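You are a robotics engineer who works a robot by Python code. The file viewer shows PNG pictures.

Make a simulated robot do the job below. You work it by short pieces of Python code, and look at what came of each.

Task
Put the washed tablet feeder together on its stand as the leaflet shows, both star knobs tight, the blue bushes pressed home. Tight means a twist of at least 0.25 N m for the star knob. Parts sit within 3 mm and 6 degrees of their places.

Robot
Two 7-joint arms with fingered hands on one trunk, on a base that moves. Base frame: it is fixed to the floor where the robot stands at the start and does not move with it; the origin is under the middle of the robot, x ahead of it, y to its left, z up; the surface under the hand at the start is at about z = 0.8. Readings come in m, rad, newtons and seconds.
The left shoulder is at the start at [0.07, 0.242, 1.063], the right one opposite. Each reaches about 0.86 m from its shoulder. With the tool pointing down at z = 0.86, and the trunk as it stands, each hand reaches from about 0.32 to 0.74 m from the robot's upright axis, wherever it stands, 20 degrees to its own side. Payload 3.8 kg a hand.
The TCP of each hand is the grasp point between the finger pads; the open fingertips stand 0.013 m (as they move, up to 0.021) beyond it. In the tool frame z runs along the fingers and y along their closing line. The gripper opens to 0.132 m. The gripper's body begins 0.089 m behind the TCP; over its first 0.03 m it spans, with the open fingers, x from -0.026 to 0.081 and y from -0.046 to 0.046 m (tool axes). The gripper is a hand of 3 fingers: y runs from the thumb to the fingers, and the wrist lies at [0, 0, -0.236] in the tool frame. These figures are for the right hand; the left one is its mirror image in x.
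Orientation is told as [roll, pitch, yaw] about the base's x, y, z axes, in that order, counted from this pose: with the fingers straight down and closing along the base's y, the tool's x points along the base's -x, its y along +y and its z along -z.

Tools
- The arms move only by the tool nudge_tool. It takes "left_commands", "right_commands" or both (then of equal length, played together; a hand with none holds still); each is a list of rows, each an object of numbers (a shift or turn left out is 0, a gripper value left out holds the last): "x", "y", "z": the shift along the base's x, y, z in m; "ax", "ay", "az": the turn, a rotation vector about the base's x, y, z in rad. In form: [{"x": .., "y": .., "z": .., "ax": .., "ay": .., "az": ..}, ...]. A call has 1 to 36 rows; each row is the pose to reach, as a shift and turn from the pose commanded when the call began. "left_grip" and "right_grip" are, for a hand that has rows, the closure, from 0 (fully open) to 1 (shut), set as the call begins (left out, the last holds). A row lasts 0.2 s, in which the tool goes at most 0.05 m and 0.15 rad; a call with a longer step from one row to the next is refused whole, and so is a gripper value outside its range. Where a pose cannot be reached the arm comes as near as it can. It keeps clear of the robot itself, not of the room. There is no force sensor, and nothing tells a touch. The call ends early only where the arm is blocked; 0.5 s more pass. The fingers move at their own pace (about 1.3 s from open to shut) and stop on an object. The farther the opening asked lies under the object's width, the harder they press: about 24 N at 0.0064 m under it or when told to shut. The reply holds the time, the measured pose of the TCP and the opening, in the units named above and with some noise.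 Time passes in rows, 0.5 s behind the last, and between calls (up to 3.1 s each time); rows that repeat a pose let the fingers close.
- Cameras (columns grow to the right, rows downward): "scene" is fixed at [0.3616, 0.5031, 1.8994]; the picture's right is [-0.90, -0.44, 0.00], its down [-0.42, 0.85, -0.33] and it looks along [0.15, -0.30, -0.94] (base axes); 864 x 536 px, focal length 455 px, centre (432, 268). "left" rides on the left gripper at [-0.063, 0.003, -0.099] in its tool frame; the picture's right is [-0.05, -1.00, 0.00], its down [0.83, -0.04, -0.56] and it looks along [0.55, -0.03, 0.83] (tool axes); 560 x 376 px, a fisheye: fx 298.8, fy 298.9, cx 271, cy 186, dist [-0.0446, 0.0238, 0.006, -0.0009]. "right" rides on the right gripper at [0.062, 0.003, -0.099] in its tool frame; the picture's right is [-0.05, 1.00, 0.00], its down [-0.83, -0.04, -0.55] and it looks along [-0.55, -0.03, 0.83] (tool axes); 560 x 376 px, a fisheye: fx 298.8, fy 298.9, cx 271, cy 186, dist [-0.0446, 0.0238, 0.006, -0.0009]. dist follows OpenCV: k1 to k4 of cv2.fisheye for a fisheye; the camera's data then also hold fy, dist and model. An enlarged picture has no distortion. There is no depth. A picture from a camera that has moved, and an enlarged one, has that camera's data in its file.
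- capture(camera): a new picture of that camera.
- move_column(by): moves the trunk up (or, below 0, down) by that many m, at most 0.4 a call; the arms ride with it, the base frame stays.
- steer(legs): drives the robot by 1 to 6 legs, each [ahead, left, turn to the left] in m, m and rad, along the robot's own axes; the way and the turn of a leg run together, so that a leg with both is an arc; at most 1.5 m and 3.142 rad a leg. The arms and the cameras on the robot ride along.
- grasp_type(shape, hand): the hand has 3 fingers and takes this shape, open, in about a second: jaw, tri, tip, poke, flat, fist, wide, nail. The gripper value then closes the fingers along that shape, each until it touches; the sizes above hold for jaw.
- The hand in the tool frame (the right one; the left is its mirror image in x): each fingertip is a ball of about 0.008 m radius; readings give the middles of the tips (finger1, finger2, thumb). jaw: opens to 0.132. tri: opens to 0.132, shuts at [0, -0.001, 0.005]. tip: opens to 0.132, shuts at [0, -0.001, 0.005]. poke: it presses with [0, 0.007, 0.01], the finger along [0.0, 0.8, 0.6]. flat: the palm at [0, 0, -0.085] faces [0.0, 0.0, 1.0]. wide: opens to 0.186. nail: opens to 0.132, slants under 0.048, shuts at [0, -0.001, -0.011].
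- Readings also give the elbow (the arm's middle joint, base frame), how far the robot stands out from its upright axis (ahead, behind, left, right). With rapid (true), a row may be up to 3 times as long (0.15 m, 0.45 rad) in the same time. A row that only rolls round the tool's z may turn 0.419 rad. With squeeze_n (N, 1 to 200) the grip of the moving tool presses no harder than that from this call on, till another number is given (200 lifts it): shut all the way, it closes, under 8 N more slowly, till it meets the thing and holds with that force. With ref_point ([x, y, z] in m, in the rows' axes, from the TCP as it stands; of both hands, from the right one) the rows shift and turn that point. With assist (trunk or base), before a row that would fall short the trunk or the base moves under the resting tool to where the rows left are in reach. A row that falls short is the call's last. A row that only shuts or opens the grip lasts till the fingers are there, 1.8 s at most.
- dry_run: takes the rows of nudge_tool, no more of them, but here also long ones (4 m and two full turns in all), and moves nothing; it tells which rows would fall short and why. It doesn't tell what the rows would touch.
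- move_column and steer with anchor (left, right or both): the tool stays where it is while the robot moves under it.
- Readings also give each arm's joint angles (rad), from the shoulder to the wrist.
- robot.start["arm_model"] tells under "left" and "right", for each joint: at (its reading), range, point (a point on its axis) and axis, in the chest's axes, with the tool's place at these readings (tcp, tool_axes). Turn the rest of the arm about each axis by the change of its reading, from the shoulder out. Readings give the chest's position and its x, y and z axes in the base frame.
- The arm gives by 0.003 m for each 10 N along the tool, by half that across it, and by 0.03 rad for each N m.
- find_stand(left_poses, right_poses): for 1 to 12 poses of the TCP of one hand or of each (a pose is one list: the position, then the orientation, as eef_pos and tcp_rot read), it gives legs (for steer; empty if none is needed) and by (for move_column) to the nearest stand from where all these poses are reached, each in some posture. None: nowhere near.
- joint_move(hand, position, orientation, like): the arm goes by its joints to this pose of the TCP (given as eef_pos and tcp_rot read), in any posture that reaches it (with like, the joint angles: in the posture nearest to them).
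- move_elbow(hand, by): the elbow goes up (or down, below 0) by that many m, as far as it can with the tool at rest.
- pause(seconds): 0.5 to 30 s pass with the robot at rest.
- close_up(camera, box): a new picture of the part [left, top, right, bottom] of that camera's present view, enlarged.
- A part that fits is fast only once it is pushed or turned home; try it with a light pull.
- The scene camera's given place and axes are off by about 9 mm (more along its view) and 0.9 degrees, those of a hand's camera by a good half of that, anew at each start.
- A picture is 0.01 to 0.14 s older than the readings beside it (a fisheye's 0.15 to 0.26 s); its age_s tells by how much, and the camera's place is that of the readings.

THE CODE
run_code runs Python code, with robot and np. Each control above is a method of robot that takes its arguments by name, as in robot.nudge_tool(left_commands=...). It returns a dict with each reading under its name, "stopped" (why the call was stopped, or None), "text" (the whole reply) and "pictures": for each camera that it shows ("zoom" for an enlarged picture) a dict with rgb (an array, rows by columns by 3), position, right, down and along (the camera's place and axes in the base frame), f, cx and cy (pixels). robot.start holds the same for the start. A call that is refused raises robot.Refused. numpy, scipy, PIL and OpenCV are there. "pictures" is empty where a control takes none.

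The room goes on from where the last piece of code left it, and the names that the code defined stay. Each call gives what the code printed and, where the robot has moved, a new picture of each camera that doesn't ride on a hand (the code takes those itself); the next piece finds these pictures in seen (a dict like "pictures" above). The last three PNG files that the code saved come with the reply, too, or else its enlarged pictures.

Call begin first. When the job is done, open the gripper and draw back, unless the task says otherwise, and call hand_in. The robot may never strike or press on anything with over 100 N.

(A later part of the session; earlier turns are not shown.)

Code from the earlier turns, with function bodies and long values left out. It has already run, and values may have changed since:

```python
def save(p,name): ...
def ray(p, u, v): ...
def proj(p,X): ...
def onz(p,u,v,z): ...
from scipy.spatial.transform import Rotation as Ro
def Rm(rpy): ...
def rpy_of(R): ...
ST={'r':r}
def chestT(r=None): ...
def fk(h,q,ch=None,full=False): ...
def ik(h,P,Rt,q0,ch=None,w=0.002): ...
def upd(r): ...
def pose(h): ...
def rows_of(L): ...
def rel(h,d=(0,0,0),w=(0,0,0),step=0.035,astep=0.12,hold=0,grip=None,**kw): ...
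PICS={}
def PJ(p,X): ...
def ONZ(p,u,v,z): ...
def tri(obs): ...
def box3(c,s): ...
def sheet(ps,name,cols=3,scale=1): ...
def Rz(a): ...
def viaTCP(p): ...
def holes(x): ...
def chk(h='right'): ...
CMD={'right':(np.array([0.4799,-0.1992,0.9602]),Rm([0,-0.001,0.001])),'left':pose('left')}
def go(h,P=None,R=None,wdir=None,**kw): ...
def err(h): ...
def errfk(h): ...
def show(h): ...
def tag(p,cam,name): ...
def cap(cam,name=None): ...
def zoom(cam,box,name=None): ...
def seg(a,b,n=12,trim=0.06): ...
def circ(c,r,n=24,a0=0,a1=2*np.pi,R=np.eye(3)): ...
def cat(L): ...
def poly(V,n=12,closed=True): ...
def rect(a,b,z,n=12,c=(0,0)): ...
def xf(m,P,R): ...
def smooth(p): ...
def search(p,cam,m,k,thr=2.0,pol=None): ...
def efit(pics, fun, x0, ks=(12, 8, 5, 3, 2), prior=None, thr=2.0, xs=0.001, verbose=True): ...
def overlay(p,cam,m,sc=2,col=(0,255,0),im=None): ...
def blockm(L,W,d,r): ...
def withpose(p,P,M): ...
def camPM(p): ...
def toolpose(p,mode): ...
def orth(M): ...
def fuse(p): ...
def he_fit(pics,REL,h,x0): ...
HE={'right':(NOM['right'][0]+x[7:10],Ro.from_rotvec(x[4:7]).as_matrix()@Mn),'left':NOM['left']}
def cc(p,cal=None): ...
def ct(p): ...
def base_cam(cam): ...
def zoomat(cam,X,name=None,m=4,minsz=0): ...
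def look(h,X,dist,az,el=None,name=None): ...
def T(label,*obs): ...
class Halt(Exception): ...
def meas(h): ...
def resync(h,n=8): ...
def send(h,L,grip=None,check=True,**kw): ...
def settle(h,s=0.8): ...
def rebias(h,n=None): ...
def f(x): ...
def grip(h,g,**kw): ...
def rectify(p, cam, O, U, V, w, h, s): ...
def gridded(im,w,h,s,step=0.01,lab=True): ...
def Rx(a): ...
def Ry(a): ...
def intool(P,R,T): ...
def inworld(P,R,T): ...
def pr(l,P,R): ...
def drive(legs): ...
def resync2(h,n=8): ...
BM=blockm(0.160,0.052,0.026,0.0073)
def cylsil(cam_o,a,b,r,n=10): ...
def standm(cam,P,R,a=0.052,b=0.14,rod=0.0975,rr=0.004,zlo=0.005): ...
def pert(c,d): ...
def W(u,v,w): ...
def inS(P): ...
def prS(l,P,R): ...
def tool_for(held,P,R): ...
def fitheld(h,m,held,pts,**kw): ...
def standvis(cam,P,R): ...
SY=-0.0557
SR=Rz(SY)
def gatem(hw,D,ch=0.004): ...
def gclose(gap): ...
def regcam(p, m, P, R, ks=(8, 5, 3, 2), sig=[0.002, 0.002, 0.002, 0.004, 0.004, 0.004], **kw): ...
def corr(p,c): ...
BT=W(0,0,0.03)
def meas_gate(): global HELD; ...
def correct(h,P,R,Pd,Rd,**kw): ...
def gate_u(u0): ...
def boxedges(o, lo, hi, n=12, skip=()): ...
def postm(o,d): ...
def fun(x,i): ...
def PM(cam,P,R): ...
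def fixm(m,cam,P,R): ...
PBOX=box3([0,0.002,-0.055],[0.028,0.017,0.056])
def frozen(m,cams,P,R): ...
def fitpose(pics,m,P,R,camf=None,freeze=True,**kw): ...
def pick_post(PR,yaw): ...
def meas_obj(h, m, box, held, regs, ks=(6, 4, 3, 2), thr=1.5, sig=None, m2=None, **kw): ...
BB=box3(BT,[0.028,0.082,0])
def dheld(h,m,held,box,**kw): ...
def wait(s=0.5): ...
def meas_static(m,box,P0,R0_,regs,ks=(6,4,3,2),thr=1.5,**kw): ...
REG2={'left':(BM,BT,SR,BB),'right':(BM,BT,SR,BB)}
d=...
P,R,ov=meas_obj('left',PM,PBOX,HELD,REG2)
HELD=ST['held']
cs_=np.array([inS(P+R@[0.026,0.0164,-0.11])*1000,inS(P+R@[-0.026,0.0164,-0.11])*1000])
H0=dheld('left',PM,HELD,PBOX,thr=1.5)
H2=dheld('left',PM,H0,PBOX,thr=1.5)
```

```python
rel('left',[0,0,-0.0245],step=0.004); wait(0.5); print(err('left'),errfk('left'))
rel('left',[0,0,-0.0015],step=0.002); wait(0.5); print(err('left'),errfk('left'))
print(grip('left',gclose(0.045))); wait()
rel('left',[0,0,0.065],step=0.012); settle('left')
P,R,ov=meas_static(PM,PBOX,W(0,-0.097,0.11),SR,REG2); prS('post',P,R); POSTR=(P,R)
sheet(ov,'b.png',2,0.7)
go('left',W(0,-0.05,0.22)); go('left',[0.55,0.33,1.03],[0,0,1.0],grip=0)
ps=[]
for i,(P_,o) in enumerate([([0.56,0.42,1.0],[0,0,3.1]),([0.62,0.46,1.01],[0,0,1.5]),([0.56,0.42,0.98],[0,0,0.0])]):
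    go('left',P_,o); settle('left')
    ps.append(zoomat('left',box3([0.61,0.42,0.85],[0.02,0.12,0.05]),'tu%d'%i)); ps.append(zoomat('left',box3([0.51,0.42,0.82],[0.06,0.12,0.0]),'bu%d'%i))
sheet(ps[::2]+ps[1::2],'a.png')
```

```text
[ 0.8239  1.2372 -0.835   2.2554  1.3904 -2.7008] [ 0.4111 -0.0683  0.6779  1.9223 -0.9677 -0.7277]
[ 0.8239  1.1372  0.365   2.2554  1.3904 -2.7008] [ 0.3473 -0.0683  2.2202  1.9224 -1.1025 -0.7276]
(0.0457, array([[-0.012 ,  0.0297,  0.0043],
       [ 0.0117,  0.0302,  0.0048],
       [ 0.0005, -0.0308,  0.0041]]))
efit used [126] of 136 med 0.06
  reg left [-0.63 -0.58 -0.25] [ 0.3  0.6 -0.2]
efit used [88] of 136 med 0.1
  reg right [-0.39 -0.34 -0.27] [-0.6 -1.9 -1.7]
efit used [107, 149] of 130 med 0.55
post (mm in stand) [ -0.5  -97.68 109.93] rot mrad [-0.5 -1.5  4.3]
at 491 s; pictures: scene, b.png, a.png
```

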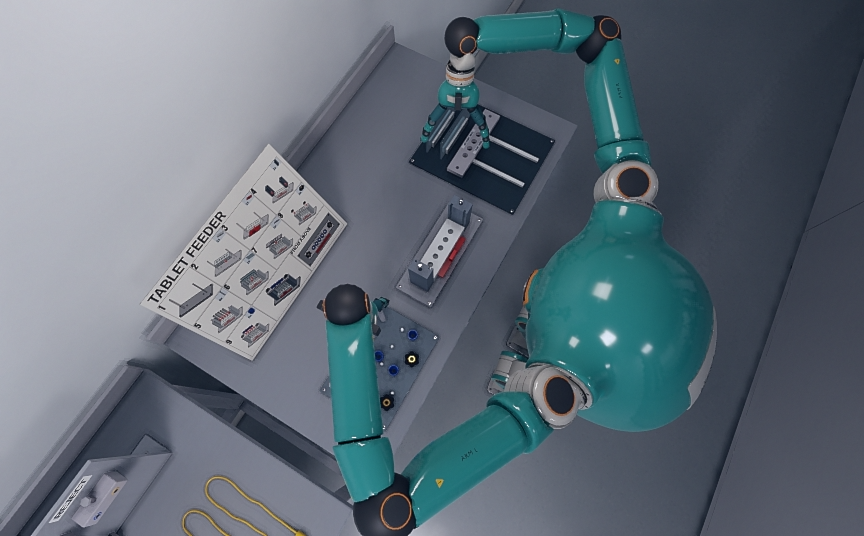

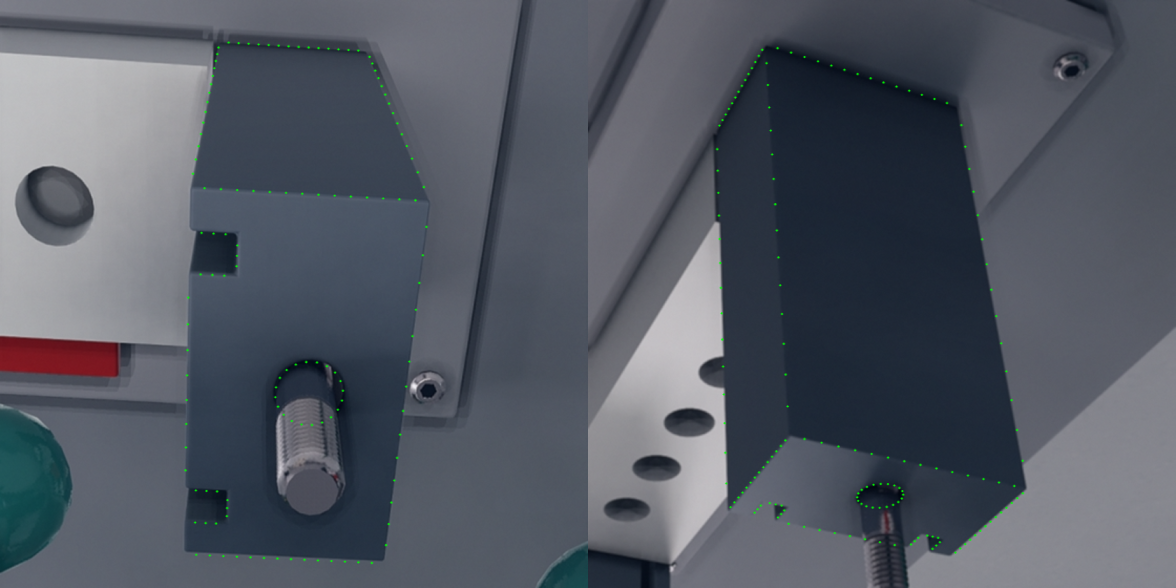

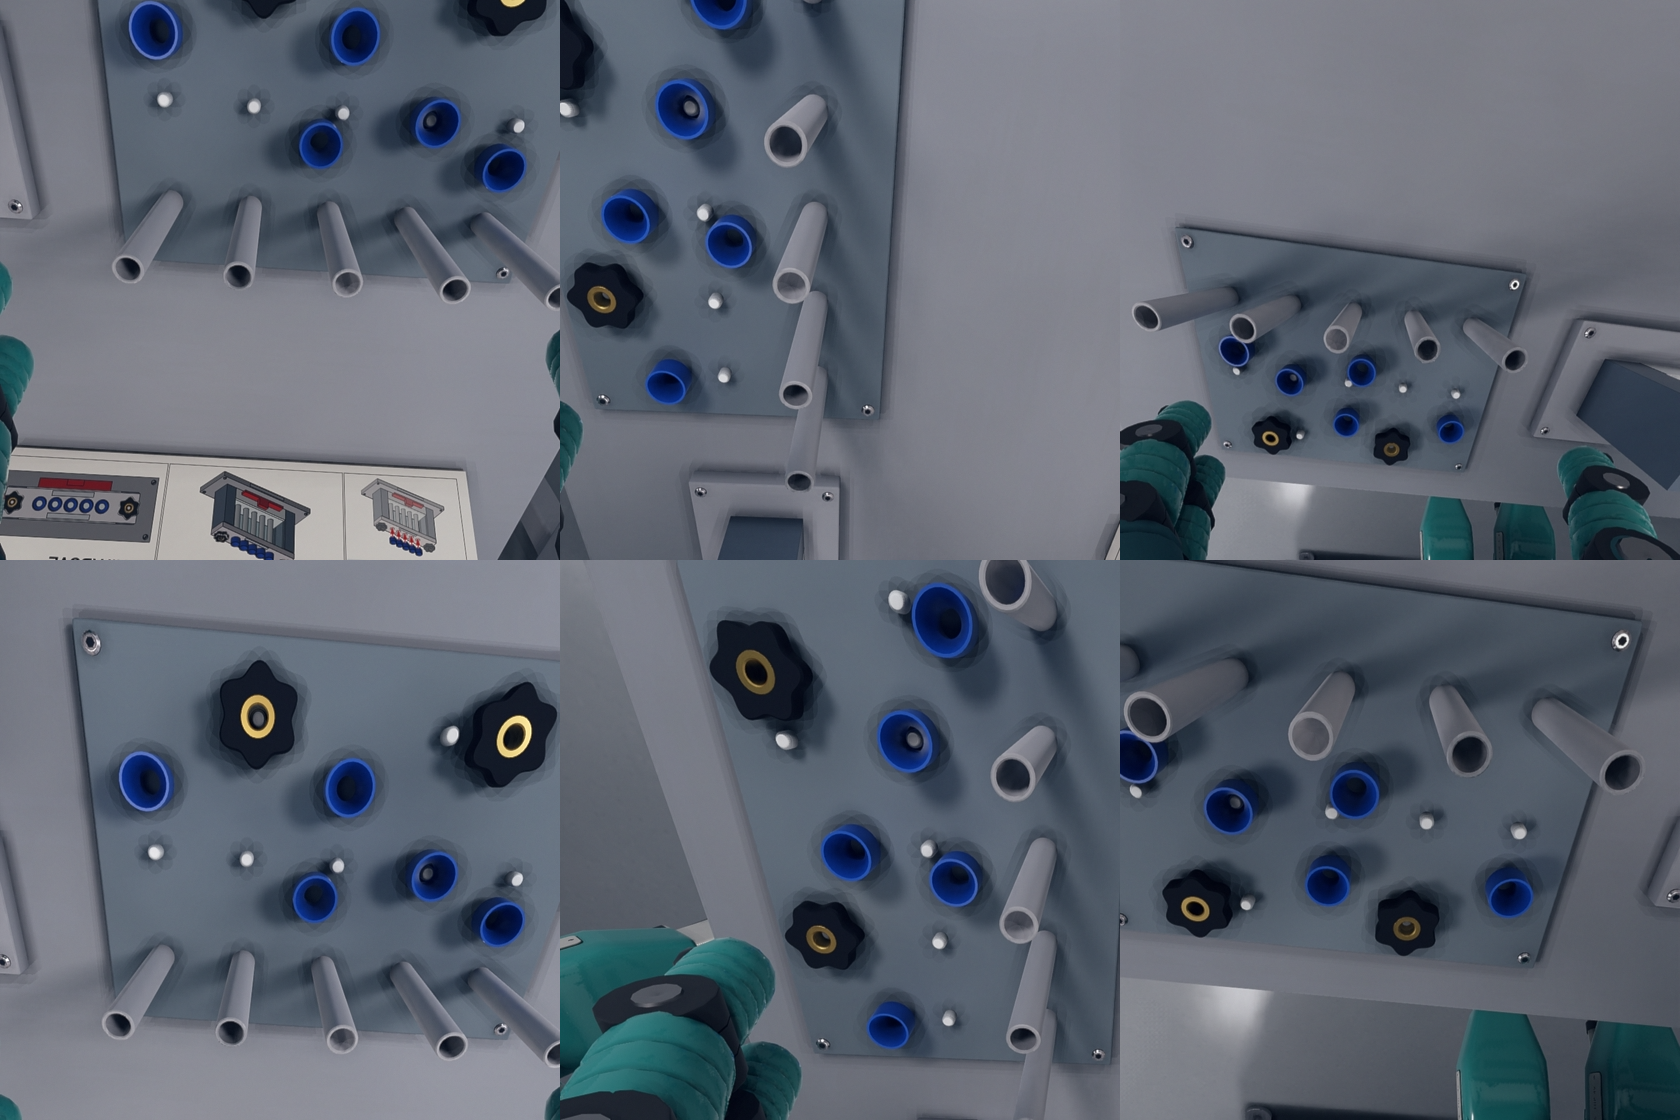

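```python
TU=[T('tube1',('tu0',128,268),('tu1',798,480),('tu2',1515,358),('bu2',1622,772)),
T('tube2',('tu0',238,274),('tu1',796,393),('tu2',1427,349),('bu2',1468,754)),
T('tube3',('tu0',346,282),('tu1',791,284),('tu2',1336,340),('bu2',1310,737)),
T('tube4',('tu0',455,289),('tu1',787,143),('tu2',1244,328),('bu2',1148,716)),
T('tube5',('bu1',1004,578),('tu2',1147,316))]
BU=[T('b1',('bu0',145,782),('bu1',888,1028),('bu2',1509,897)),
T('b2',('bu0',350,788),('bu1',845,853),('bu2',1328,886)),
T('b3',('bu0',315,899),('bu1',953,880),('bu2',1355,794)),
T('b4',('bu0',434,877),('bu1',904,741),('bu2',1229,810)),
T('b5',('bu0',502,924),('bu1',941,620),('tu2',1234,351))]
KN=[T('k1',('bu0',258,716),('bu1',821,939),('bu2',1406,928)),T('k2',('bu0',514,736),('bu1',755,671),('bu2',1195,908))]
PEG=[T('peg1',('bu0',155,853),('bu1',948,1021),('bu2',1519,833)),T('peg3',('bu0',338,867),('bu1',926,850),('bu2',1331,814)),T('peg5',('bu0',517,880),('bu1',897,601),('bu2',1136,792)),T('pegk',('bu0',451,736),('bu1',784,741),('bu2',1246,904))]
T('screw',('bu0',90,642),('bu1',822,1044),('bu2',1524,959))
ps=[]
for k in (1,2):
    R_=Ry(0.2)@Rm([0,0,0]); R_=Rm([0,-0.25,0]); 
    cam=TU[k]+[0,0,0.19]; go('left',cam-R_@HE['left'][0],R_); settle('left')
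    ps.append(zoomat('left',box3(TU[k],[0.012,0.012,0]),minsz=60))
sheet(ps,'a.png')
```

```text
tube1 [0.5817 0.3525 0.9042] [0.34 0.26 0.55 0.56]
tube2 [0.5842 0.4005 0.9038] [0.36 0.62 0.22 0.39]
tube3 [0.5866 0.4486 0.9049] [0.08 0.74 0.4  0.33]
tube4 [0.5896 0.4964 0.9044] [0.89 0.84 0.58 0.29]
tube5 [0.5923 0.5442 0.9041] [0.06 0.06]
b1 [0.4952 0.3579 0.8248] [0.04 0.37 0.39]
b2 [0.4962 0.4532 0.825 ] [0.45 0.5  0.9 ]
b3 [0.5449 0.44   0.8249] [0.42 0.42 0.81]
b4 [0.5337 0.4995 0.8258] [0.5  0.05 0.53]
b5 [0.5561 0.5402 0.826 ] [0.45 0.19 0.33]
k1 [0.4706 0.4101 0.8213] [0.49 0.48 0.11]
k2 [0.4763 0.5252 0.8211] [0.49 0.32 0.29]
peg1 [0.5261 0.3564 0.814 ] [0.4  0.54 0.24]
peg3 [0.5311 0.4519 0.8149] [0.26 0.46 0.57]
peg5 [0.5364 0.5472 0.8141] [0.57 0.77 0.61]
pegk [0.4761 0.4994 0.8132] [0.39 0.47 0.22]
screw [0.4444 0.3363 0.8067] [0.03 0.34 0.31]
at 494 s; pictures: scene, a.png
```

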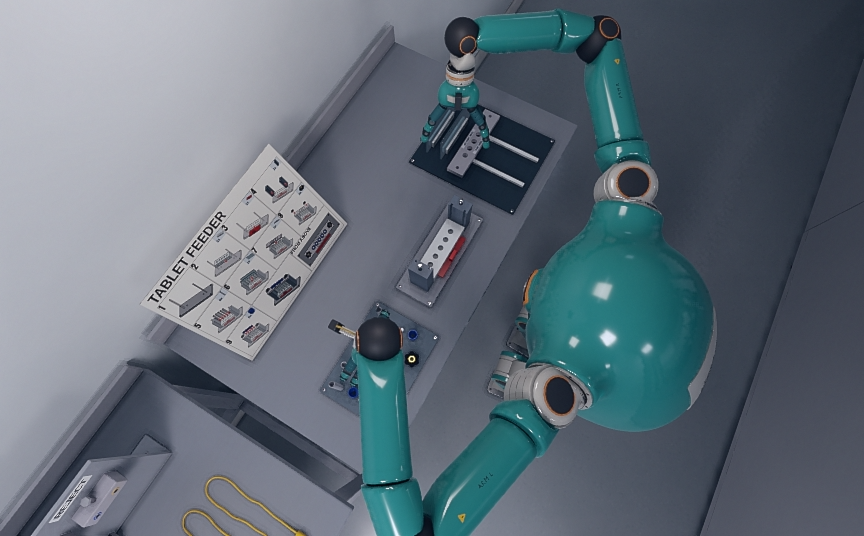

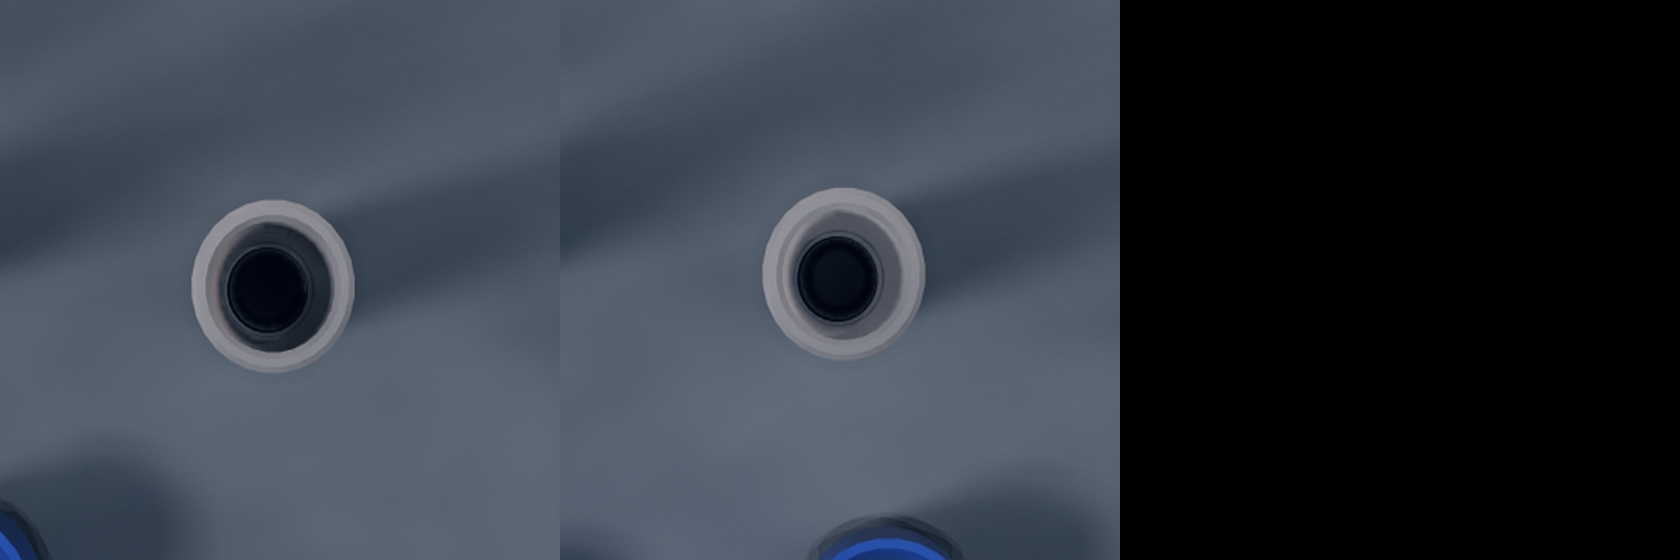

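```python
def tubem(o,r,ri,L,zlo=None,ztop=-0.001,bottom=True):
    a0=np.arctan2(o[1],o[0]); Ls=[cylsil(o,[0,0,-(zlo or L)],[0,0,ztop],r,16)]
    if o[2]>0: Ls+=[circ([0,0,0],r,14,a0+np.pi/2+0.2,a0+1.5*np.pi-0.2),circ([0,0,0],ri,20)]
    if bottom: Ls+=[circ([0,0,-L],r,14,a0-1.2,a0+1.2)]
    return cat(Ls)
sel=[(n,k) for n in('tu0','tu1','tu2','bu0','bu2') for k in range(4)]
tp_=[PICS[n] for n,k in sel]; tc_=[cc(p) for p in tp_]
def fun(x,i):
    n,k=sel[i]; P=np.r_[x[4+2*k:6+2*k],x[3]]; c=pert(tc_[i],x[12+6*int(n[2]):18+6*int(n[2])]); return c,xf(tubem(tc_[i]['position']-TU[k],*x[:3]),P,np.eye(3))
xt=efit(tp_,fun,np.r_[0.0065,0.0052,0.099,0.9045,np.ravel([t[:2] for t in TU[:4]]),np.zeros(18)],ks=(5,3,2),prior=lambda x:x[12:]/np.tile([3e-4]*3+[1.3e-3]*3,3),thr=1.5); print(xt[:4]*1000,xt[4:12])
ims=[]
for j in (0,1,3,4):
    im=None
    for k in range(4): im=overlay(tp_[4*j+k],*fun(xt,4*j+k),1.5,im=im)
    ims.append(im)
sheet(ims,'a.png',2)
```

```text
efit used [74, 72, 76, 67, 64, 76, 79, 79, 67, 77, 79, 78, 77, 71, 80, 68, 79, 80, 80, 72] of 80 med 0.17
[  6.9891   5.2503  98.1621 904.8849] [0.5816 0.3524 0.5844 0.4002 0.587  0.4482 0.5897 0.4961]
at 494 s; pictures: a.png
```

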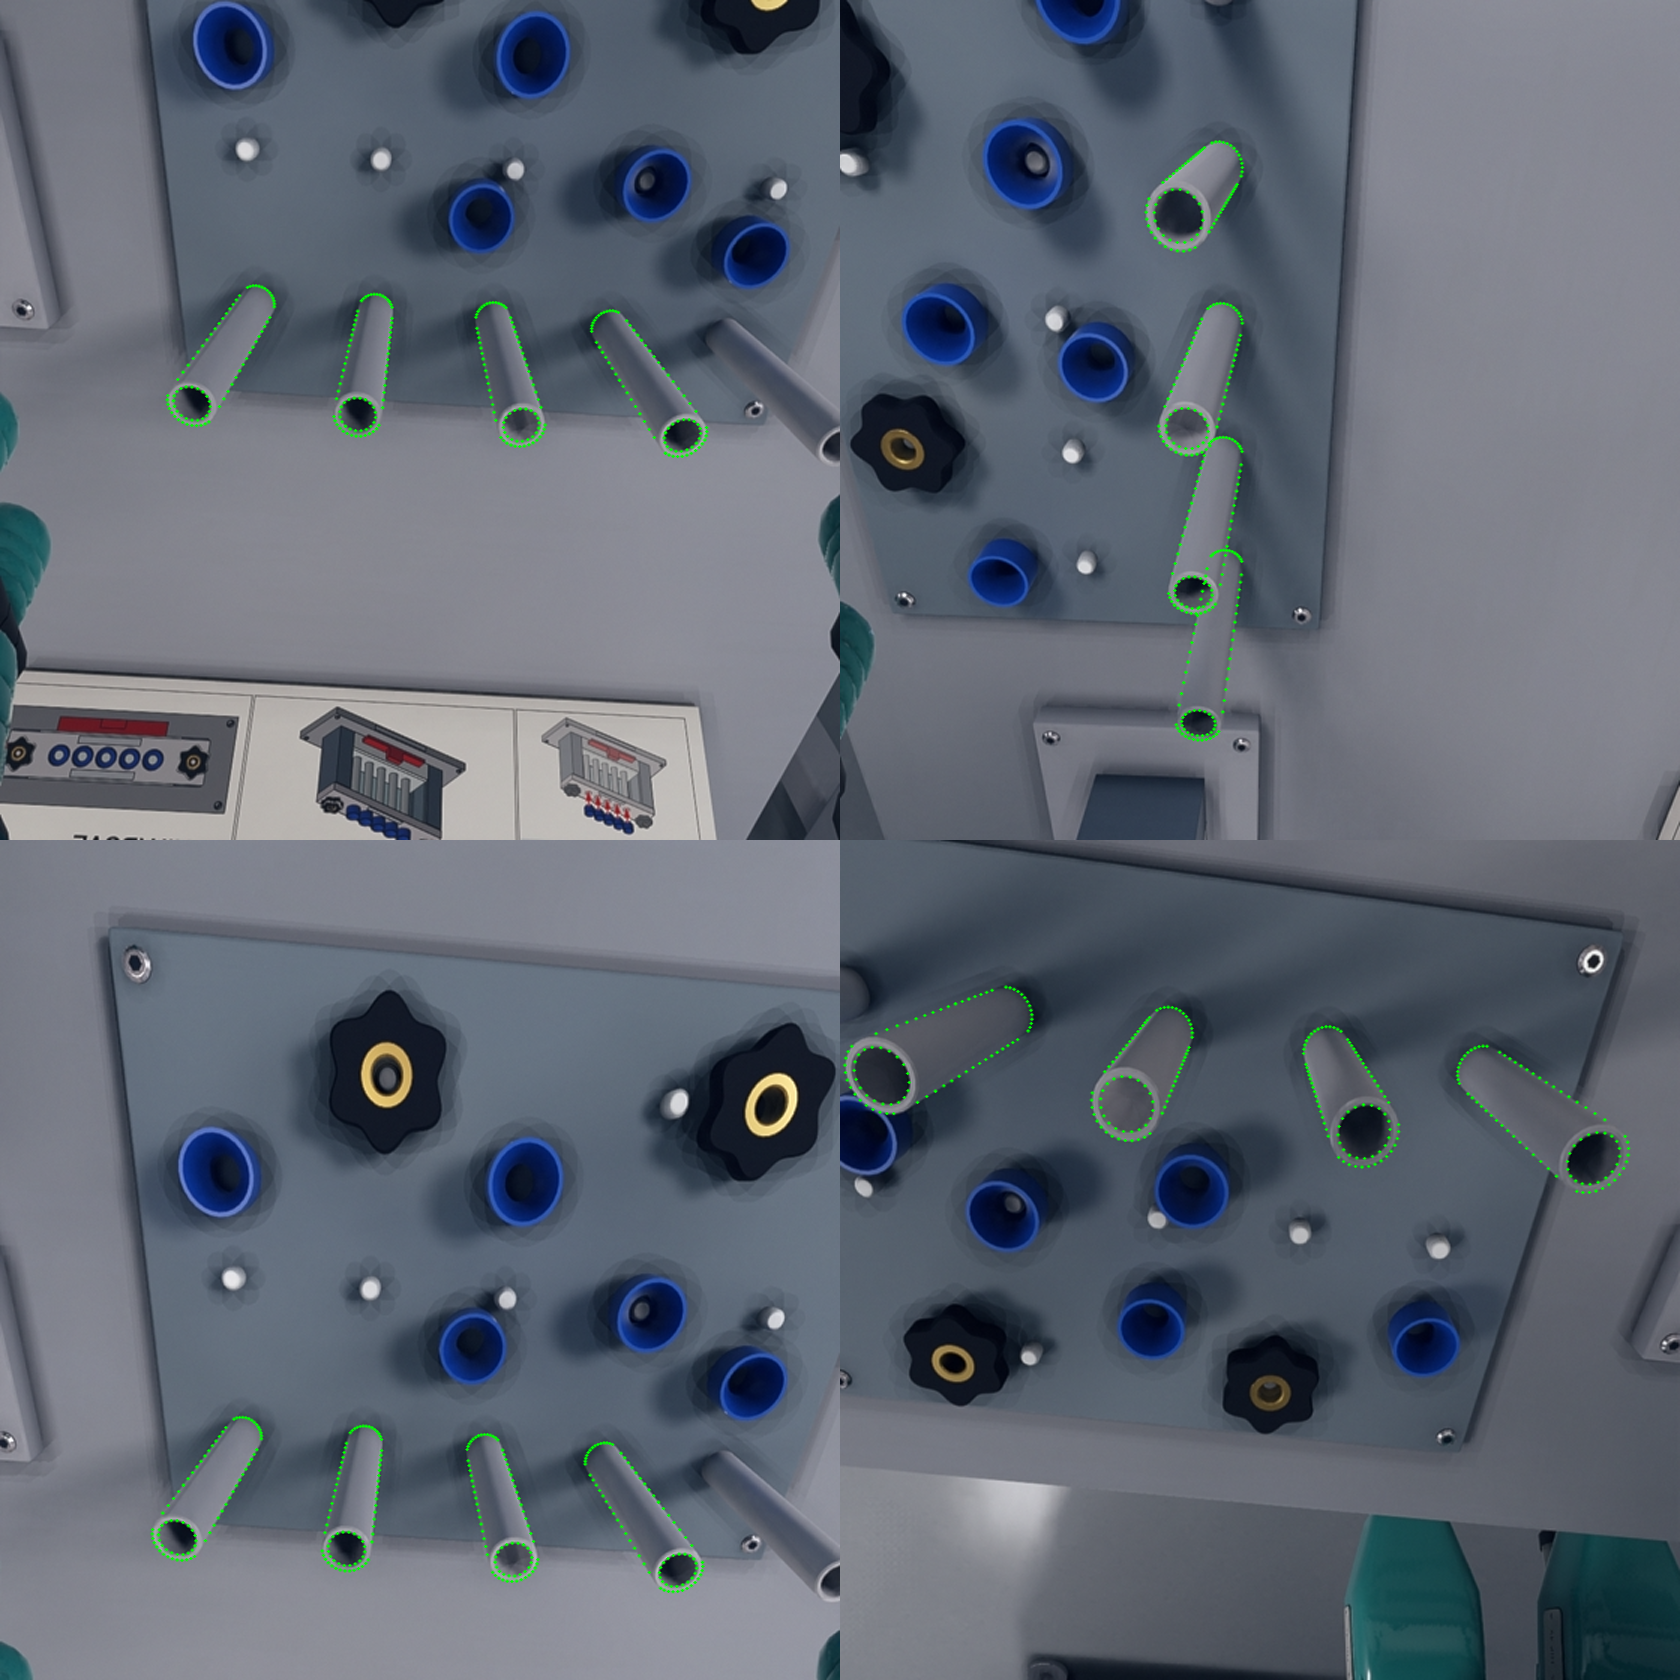

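```python
TU=[np.r_[xt[4+2*k:6+2*k],0.9049] for k in range(4)]; TU.append(2*TU[3]-TU[2]); print(TU[4])
go('left',[0.58,0.42,1.04],[0,0,1.115]); go('right',[0.55,-0.1,1.04],[0,0,0.3])
drive([[-0.055,-0.05,0]])
for P_,R_ in [(W(-0.11,-0.05,0.07),SR@Rz(0.35)@Rm([0,-0.35,0])),(W(-0.11,-0.03,0.07),SR@Rz(0.2)@Rm([0,-0.25,0])),(W(-0.10,-0.03,0.06),SR@Rz(0.2)@Rm([0,-0.15,0]))]:
    print(ik('right',P_,R_,np.array([2.47,0.54,-1.61,2.1,1.51,-1.37,0.58])))
for P_ in (TU[4],TU[4]+[0,0,0.1],W(0,-0.052,0.23)): print(ik('left',P_,Rm([0,0,1.115]),np.array(ST['r']['left_joint angles'])))
```

```text
[0.5924 0.544  0.9049]
[0.0654, 0.1127, 0.003] [0.1076, 0.1097, 1.0678]
right [ 0.      0.      0.     -3.5226 -2.1427  2.998 ]
resync right [-0.31 -0.71 -1.49 -2.94 -1.06  0.37  0.58 -0.38 -2.41 -2.78 -1.12 -0.72] [0.4 0.5 0.5 0.7 1.2 1.7 0.1 0.2 0.2 0.5 0.8 2. ]
left [ 0.      0.      0.     -5.3875  2.6411 -0.    ]
resync left [-0.55  0.27  0.67 -3.35 -0.61  0.38  0.39  0.88  0.34 -3.04  0.45  1.25] [0.5 0.7 0.7 0.6 0.8 1.4 0.1 0.3 0.4 0.7 0.9 1.1]
(array([ 2.2645,  0.8507, -1.4724,  2.4535,  1.3952, -1.4006,  0.274 ]), np.float64(4.0929981878970485e-05), np.float64(0.05979869957172479))
(array([ 2.2931,  0.7653, -1.4751,  2.3079,  1.5346, -1.4023,  0.3406]), np.float64(1.6599895667628597e-05), np.float64(0.2053977568071259))
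(array([ 2.2514,  0.78  , -1.4815,  2.2154,  1.609 , -1.3782,  0.2106]), np.float64(8.587318656281753e-06), np.float64(0.2978631844168169))
(array([ 2.0364,  1.6175, -1.5467,  1.5424, -1.3189,  1.507 , -0.1007]), np.float64(4.741435950301657e-06), np.float64(0.5001250452203803))
(array([ 2.3267,  1.5926, -1.6375,  1.4205, -1.261 ,  1.7221, -0.141 ]), np.float64(1.1348526643339981e-05), np.float64(0.2850793721621667))
(array([ 2.5364,  0.6985, -1.4748,  1.4757, -1.045 ,  1.629 ,  0.8663]), np.float64(8.84238873346391e-06), np.float64(0.37809328150820987))
at 518 s; pictures: scene
```

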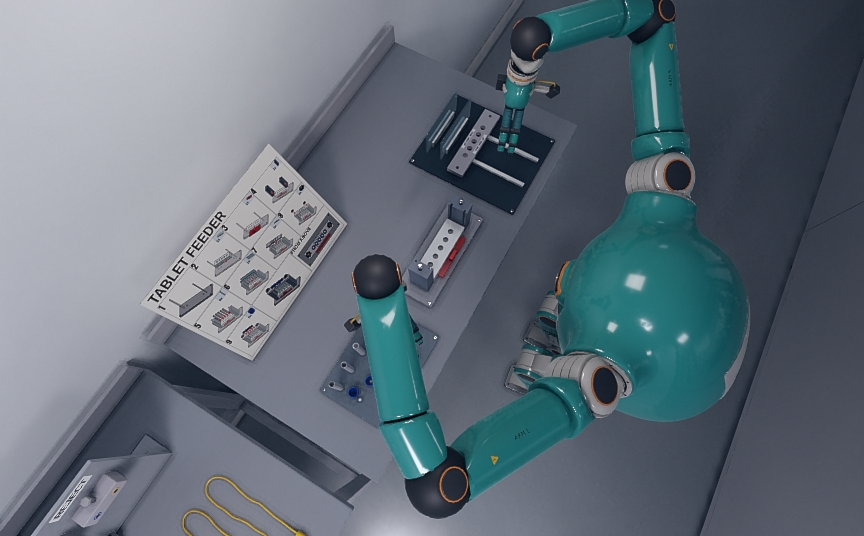

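```python
go('right',W(-0.1,-0.06,0.2),SR@Rz(0.2)@Rm([0,-0.1,0])); go('right',W(-0.115,-0.03,0.065),SR@Rz(0.2)@Rm([0,-0.25,0])); settle('right'); show('right')
TL=0.0995
def TM(cam,P,R): return tubem(R.T@(cam['position']-P),0.007,0.00525,TL)
def TMtop(cam,P,R): return tubem(R.T@(cam['position']-P),0.007,0.00525,TL,zlo=0.085,bottom=False)
TBOX=box3([0,0,-0.05],[0.008,0.008,0.051])
TYAW=SY+np.pi/2-0.4
def pick_tube(k,sq=6):
    Rt=Rm([0,0,TYAW]); P0=TU[k]; Pg=P0-Rt@[0,0.0027,-0.0055]
    go('left',Pg+[0,0,0.06],Rt,grip=gclose(0.026)); go('left',Pg+[0,0,0.03]); settle('left')
    p=zoomat('left',TBOX+P0); P,R=fitpose([p],TMtop,P0,np.eye(3),free=(0,1),ks=(12,8,5,3,2),thr=1.5); ov=ST['ov']
    d=(P-P0)-(fuse(p)[0]-CMD['left'][0]); d[2]=0; print('tube offset',(P-P0)*1000,d*1000); assert np.linalg.norm(d)<0.003
    go('left',Pg+d,step=0.008); wait(0.6)
    p=zoomat('left',TBOX+P0); P,R=fitpose([p],TMtop,P0,np.eye(3),free=(0,1),ks=(12,8,5,3,2),thr=1.5); h0=intool(P,R,fuse(p)); print('before closing',h0[0]*1000); ov+=ST['ov']
    print(grip('left',1.0,squeeze_n=sq)); wait(1.0); print(ST['r']['left_finger_gap'],np.ravel(ST['r']['left_fingertips']))
    h1,p=fitheld('left',TMtop,h0,TBOX,free=(0,1,2,3,4),sig=[.003,.003,.0003,.05,.05,1],thr=1.5); print('closed',h1[0]*1000,h1[1][:,2]*1000); ov+=ST['ov']
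    sheet(ov,'a.png',3,0.66); return h1
HELD=pick_tube(0)
save(cap('right'),'b.png')
```

```text
right cmd [0.4149 0.1077 0.8786] [-0.    -0.25   0.144] err [-1.2 -0.   0.9  1.3  4.2 -1.8] gap 0.132 q [ 2.42  0.76 -1.61  2.32  1.56 -1.26  0.37] t 521.9
efit used [66] of 66 med 0.22
tube offset [0.078 0.463 0.   ] [0.3408 0.8802 0.    ]
efit used [61] of 66 med 0.25
before closing [ 0.0042  2.5457 -5.4045]
(0.0044, array([[-0.0113,  0.009 ,  0.0052],
       [ 0.0123,  0.0104,  0.0049],
       [-0.0004, -0.0105,  0.0046]]))
0.0044 [-0.0113  0.009   0.0052  0.0123  0.0104  0.0049 -0.0004 -0.0105  0.0046]
efit used [56] of 66 med 0.21
closed [ 0.1243  3.4465 -5.9362] [   1.3321   16.4819 -999.8633]
at 529 s; pictures: scene, a.png, b.png
```

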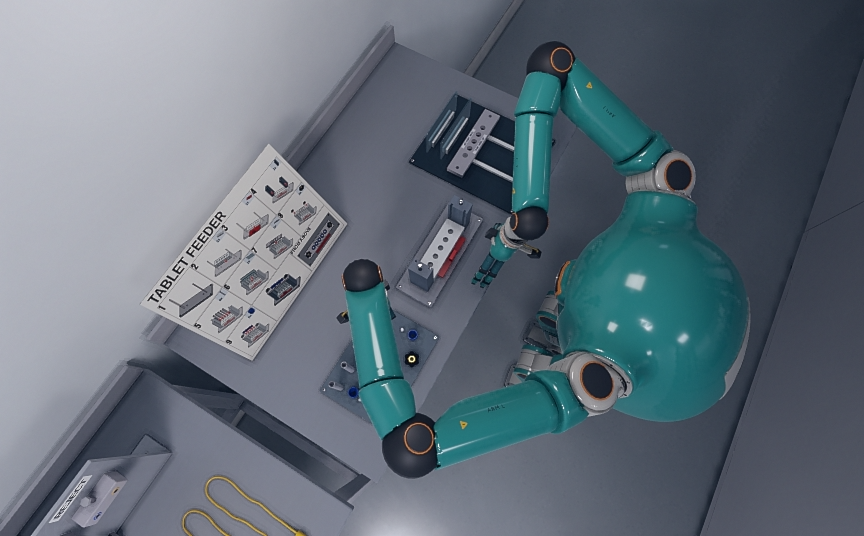

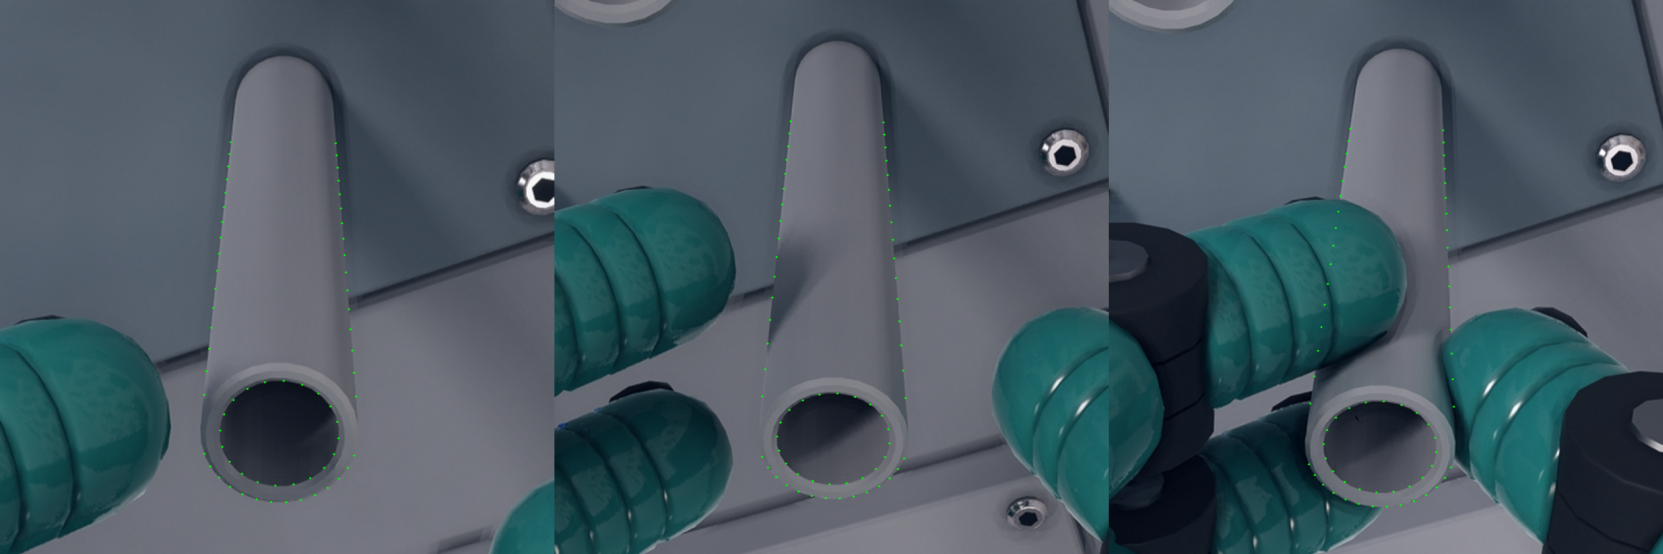

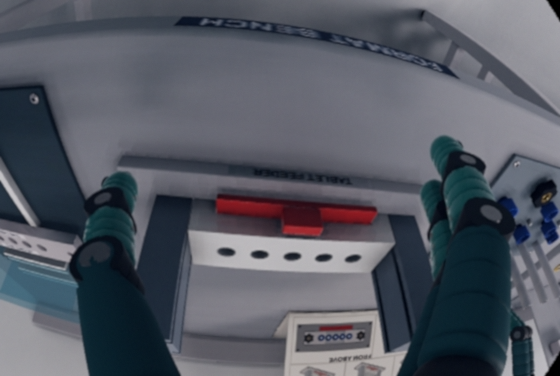

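```python
def tubem2(o,r=0.007,ri=0.00525,L=0.1,ch=0.0007,zhi=-0.002,zlo=None,bottom=True,top=True):
    a0=np.arctan2(o[1],o[0]); Ls=[cylsil(o,[0,0,-(zlo or L-0.002)],[0,0,zhi],r,20)]
    if top and o[2]>0.02: Ls+=[circ([0,0,-ch],r,10,a0+np.pi/2+0.5,a0+1.5*np.pi-0.5),circ([0,0,0],ri,24)]
    if bottom: Ls+=[circ([0,0,-L+ch],r,20,a0-1.3,a0+1.3)]
    return cat(Ls)
def TM(cam,P,R):
    return tubem2(R.T@(cam['position']-P),zhi=-0.035)
rel('left',[0,0,0.03],step=0.005); wait(0.5); a=zoomat('left',TBOX+TU[0])
rel('left',[0,0,0.03],step=0.006); settle('left')
HELD,p=fitheld('left',TM,HELD,TBOX,free=(0,1,2,3,4),ks=(20,12,8,5,3,2),sig=[.003,.003,.0003,.05,.05,1],thr=1.5); print(HELD[0]*1000,HELD[1][:,2]*1000,ST['r']['left_finger_gap'])
sheet([a]+ST['ov'],'a.png',2)
```

```text
efit used [86] of 94 med 0.17
[ 0.055   3.8134 -6.0773] [   4.5053   42.5473 -999.0843] 0.0044
at 533 s; pictures: scene, a.png
```

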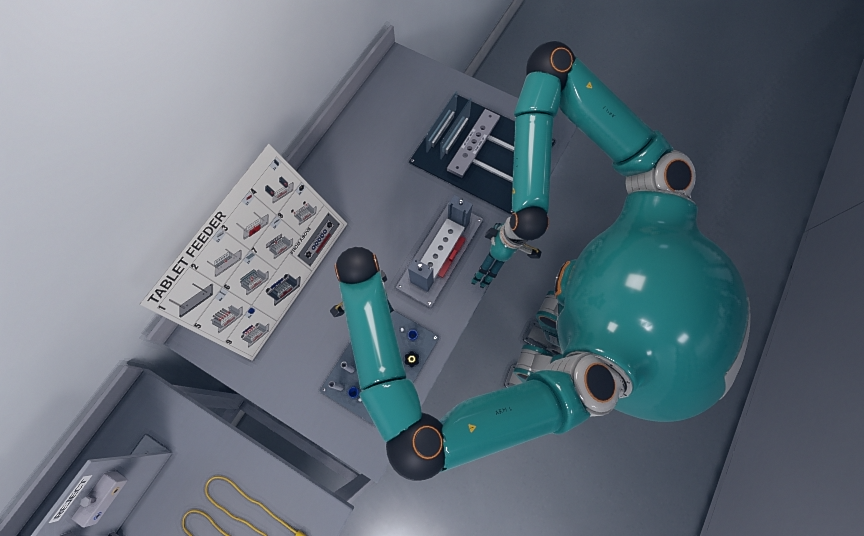

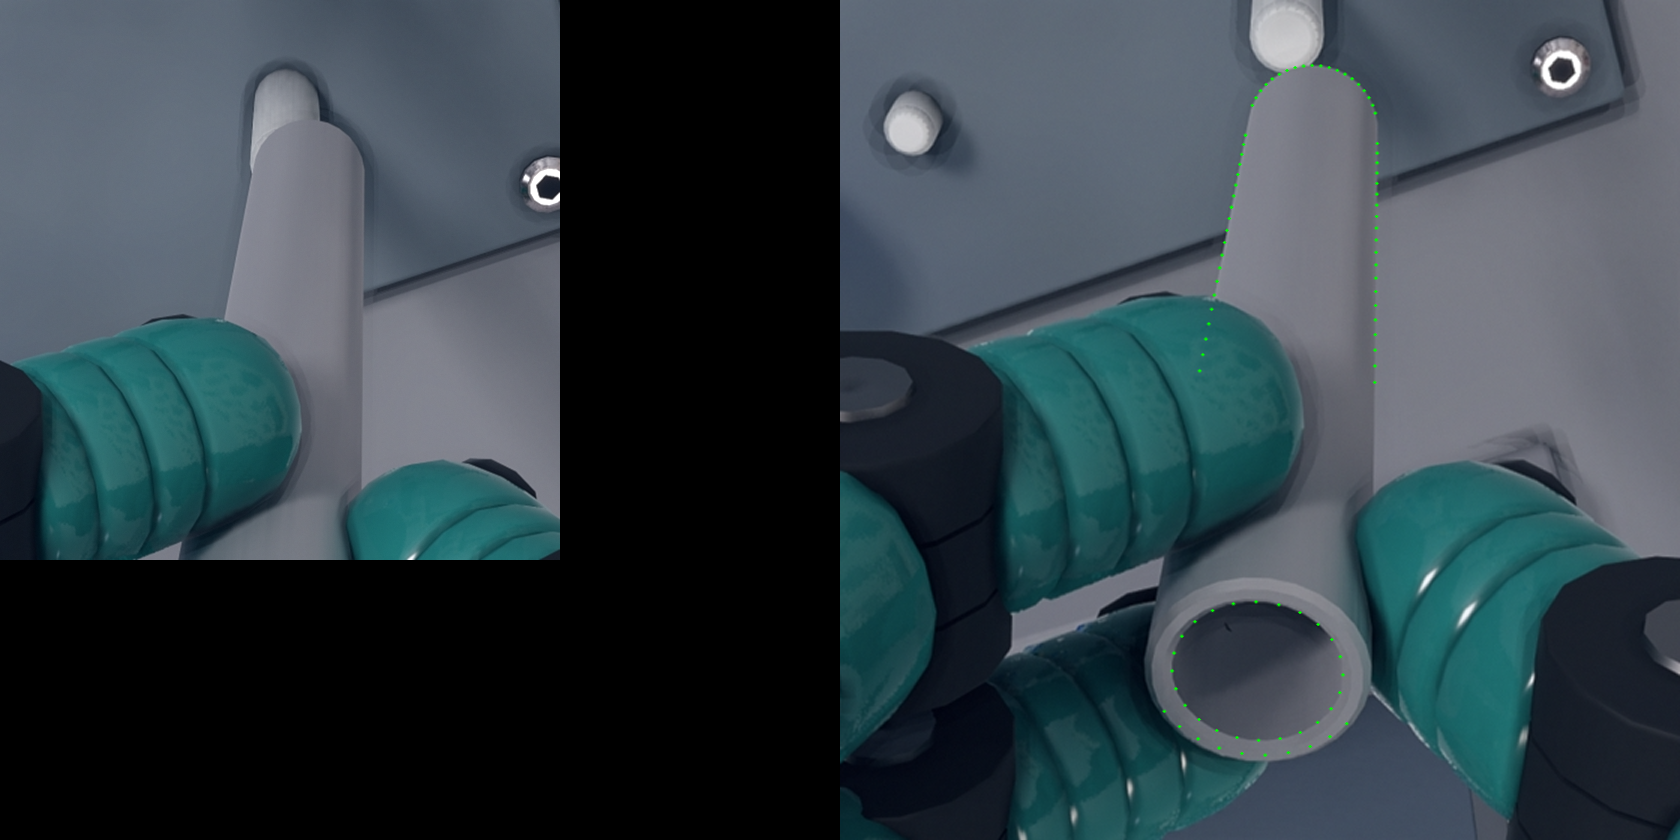

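```python
def tool_for_axis(held,Pb,L,Rt0):
    # tool pose that puts the part's axis vertical with the point L below its origin at Pb
    a=Rt0@held[1][:,2]; w=np.cross(a,[0,0,1]); Rt=Ro.from_rotvec(w/np.linalg.norm(w)*np.arcsin(np.linalg.norm(w))).as_matrix()@Rt0
    return np.array(Pb)+[0,0,L]-Rt@held[0],Rt
def refit_tube():
    global HELD
    HELD,p=fitheld('left',TM,HELD,TBOX,free=(0,1,2,3,4),ks=(16,10,6,4,3,2),sig=[.003,.003,.0003,.05,.05,1],thr=1.5); print('held',HELD[0]*1000,HELD[1][:2,2]*1000); return p
def carry_tube(v):
    Rt0=Rm([0,0,TYAW])
    go('left',CMD['left'][0]*[1,1,0]+[0,0,1.03],step=0.02)
    go('left',*tool_for_axis(HELD,W(0.05,0.15,0.145),0.1,Rt0),step=0.025)
    go('left',*tool_for_axis(HELD,W(0.0,v,0.145),0.1,Rt0),step=0.025); wait(0.5); refit_tube()
    go('left',*tool_for_axis(HELD,W(0.0,v,0.036),0.1,Rt0),step=0.015); settle('left'); refit_tube()
BMh=cat([circ([0,i*0.026,0],0.0073,20) for i in range(-2,3)]+[seg([g*0.026,-0.075,0],[g*0.026,0.075,0],24) for g in(1,-1)])
def meas_tube(v,newright=False):
    global HELD
    if newright or 'cr' not in ST:
        q=zoomat('right',BB); ST['cr']=regcam(q,BM,BT,SR); ST['crf']=fuse(q); ST['crov']=ST['ov']
    q=zoomat('left',box3(W(0,v+0.015,0.03),[0.028,0.04,0])); cl=regcam(q,BMh,BT,SR,sig=[.001,.001,.001,.002,.002,.002]); ov=ST['ov']
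    P0,R0_=inworld(*HELD,fuse(q)); P0=cl[0]@P0+cl[1]; R0_=cl[0]@R0_; pts=TBOX@R0_.T+P0
    a=zoomat('left',pts); b=zoomat('right',box3(W(0,v,0.06),[0.008,0.015,0.035])); b['_f']=ST['crf']
    cs={id(a):corr(a,cl),id(b):corr(b,ST['cr'])}
    P1,R1=fitpose([a],TM,P0,R0_,ks=(6,4,3,2),camf=lambda p:cs[id(p)],thr=1.5,free=(0,1,2,3,4),sig=[.003,.003,.0003,.05,.05,1])
    P,R=fitpose([a,b],TM,P1,R1,ks=(8,5,3,2),camf=lambda p:cs[id(p)],thr=1.5,free=(0,1,2,3,4)); ov+=ST['ov']
    Pb=P+R@[0,0,-0.1]; print('bottom left-only',(inS(P1+R1@[0,0,-0.1])*1000).round(2),'both',(inS(Pb)*1000).round(2),'tilt',(SR.T@R[:,2]*1000).round(1)[:2])
    HELD=intool(cl[0].T@(P-cl[1]),cl[0].T@R,fuse(a)); return Pb,R,ov
carry_tube(-0.052)
Pb,R,ov=meas_tube(-0.052,True)
sheet(ST['crov']+ov,'a.png',2)
```

```text
efit used [79] of 94 med 0.21
held [-0.0862  3.4295 -6.1181] [ 7.6358 36.3696]
efit used [86] of 94 med 0.12
held [-0.1298  3.4344 -6.1386] [ 7.5232 37.3324]
efit used [131] of 136 med 0.25
  reg right [0.57 0.26 0.45] [-2.3  0.7  0.5]
efit used [83] of 148 med 0.1
  reg left [ 0.11  0.24 -0.1 ] [0.1 0.2 0.8]
efit used [86] of 94 med 0.12
efit used [85, 56] of 94 med 0.26
bottom left-only [ -0.71 -51.81  36.06] both [ -0.71 -51.73  36.08] tilt [ 1.1 -2.5]
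at 541 s; pictures: scene, a.png
```

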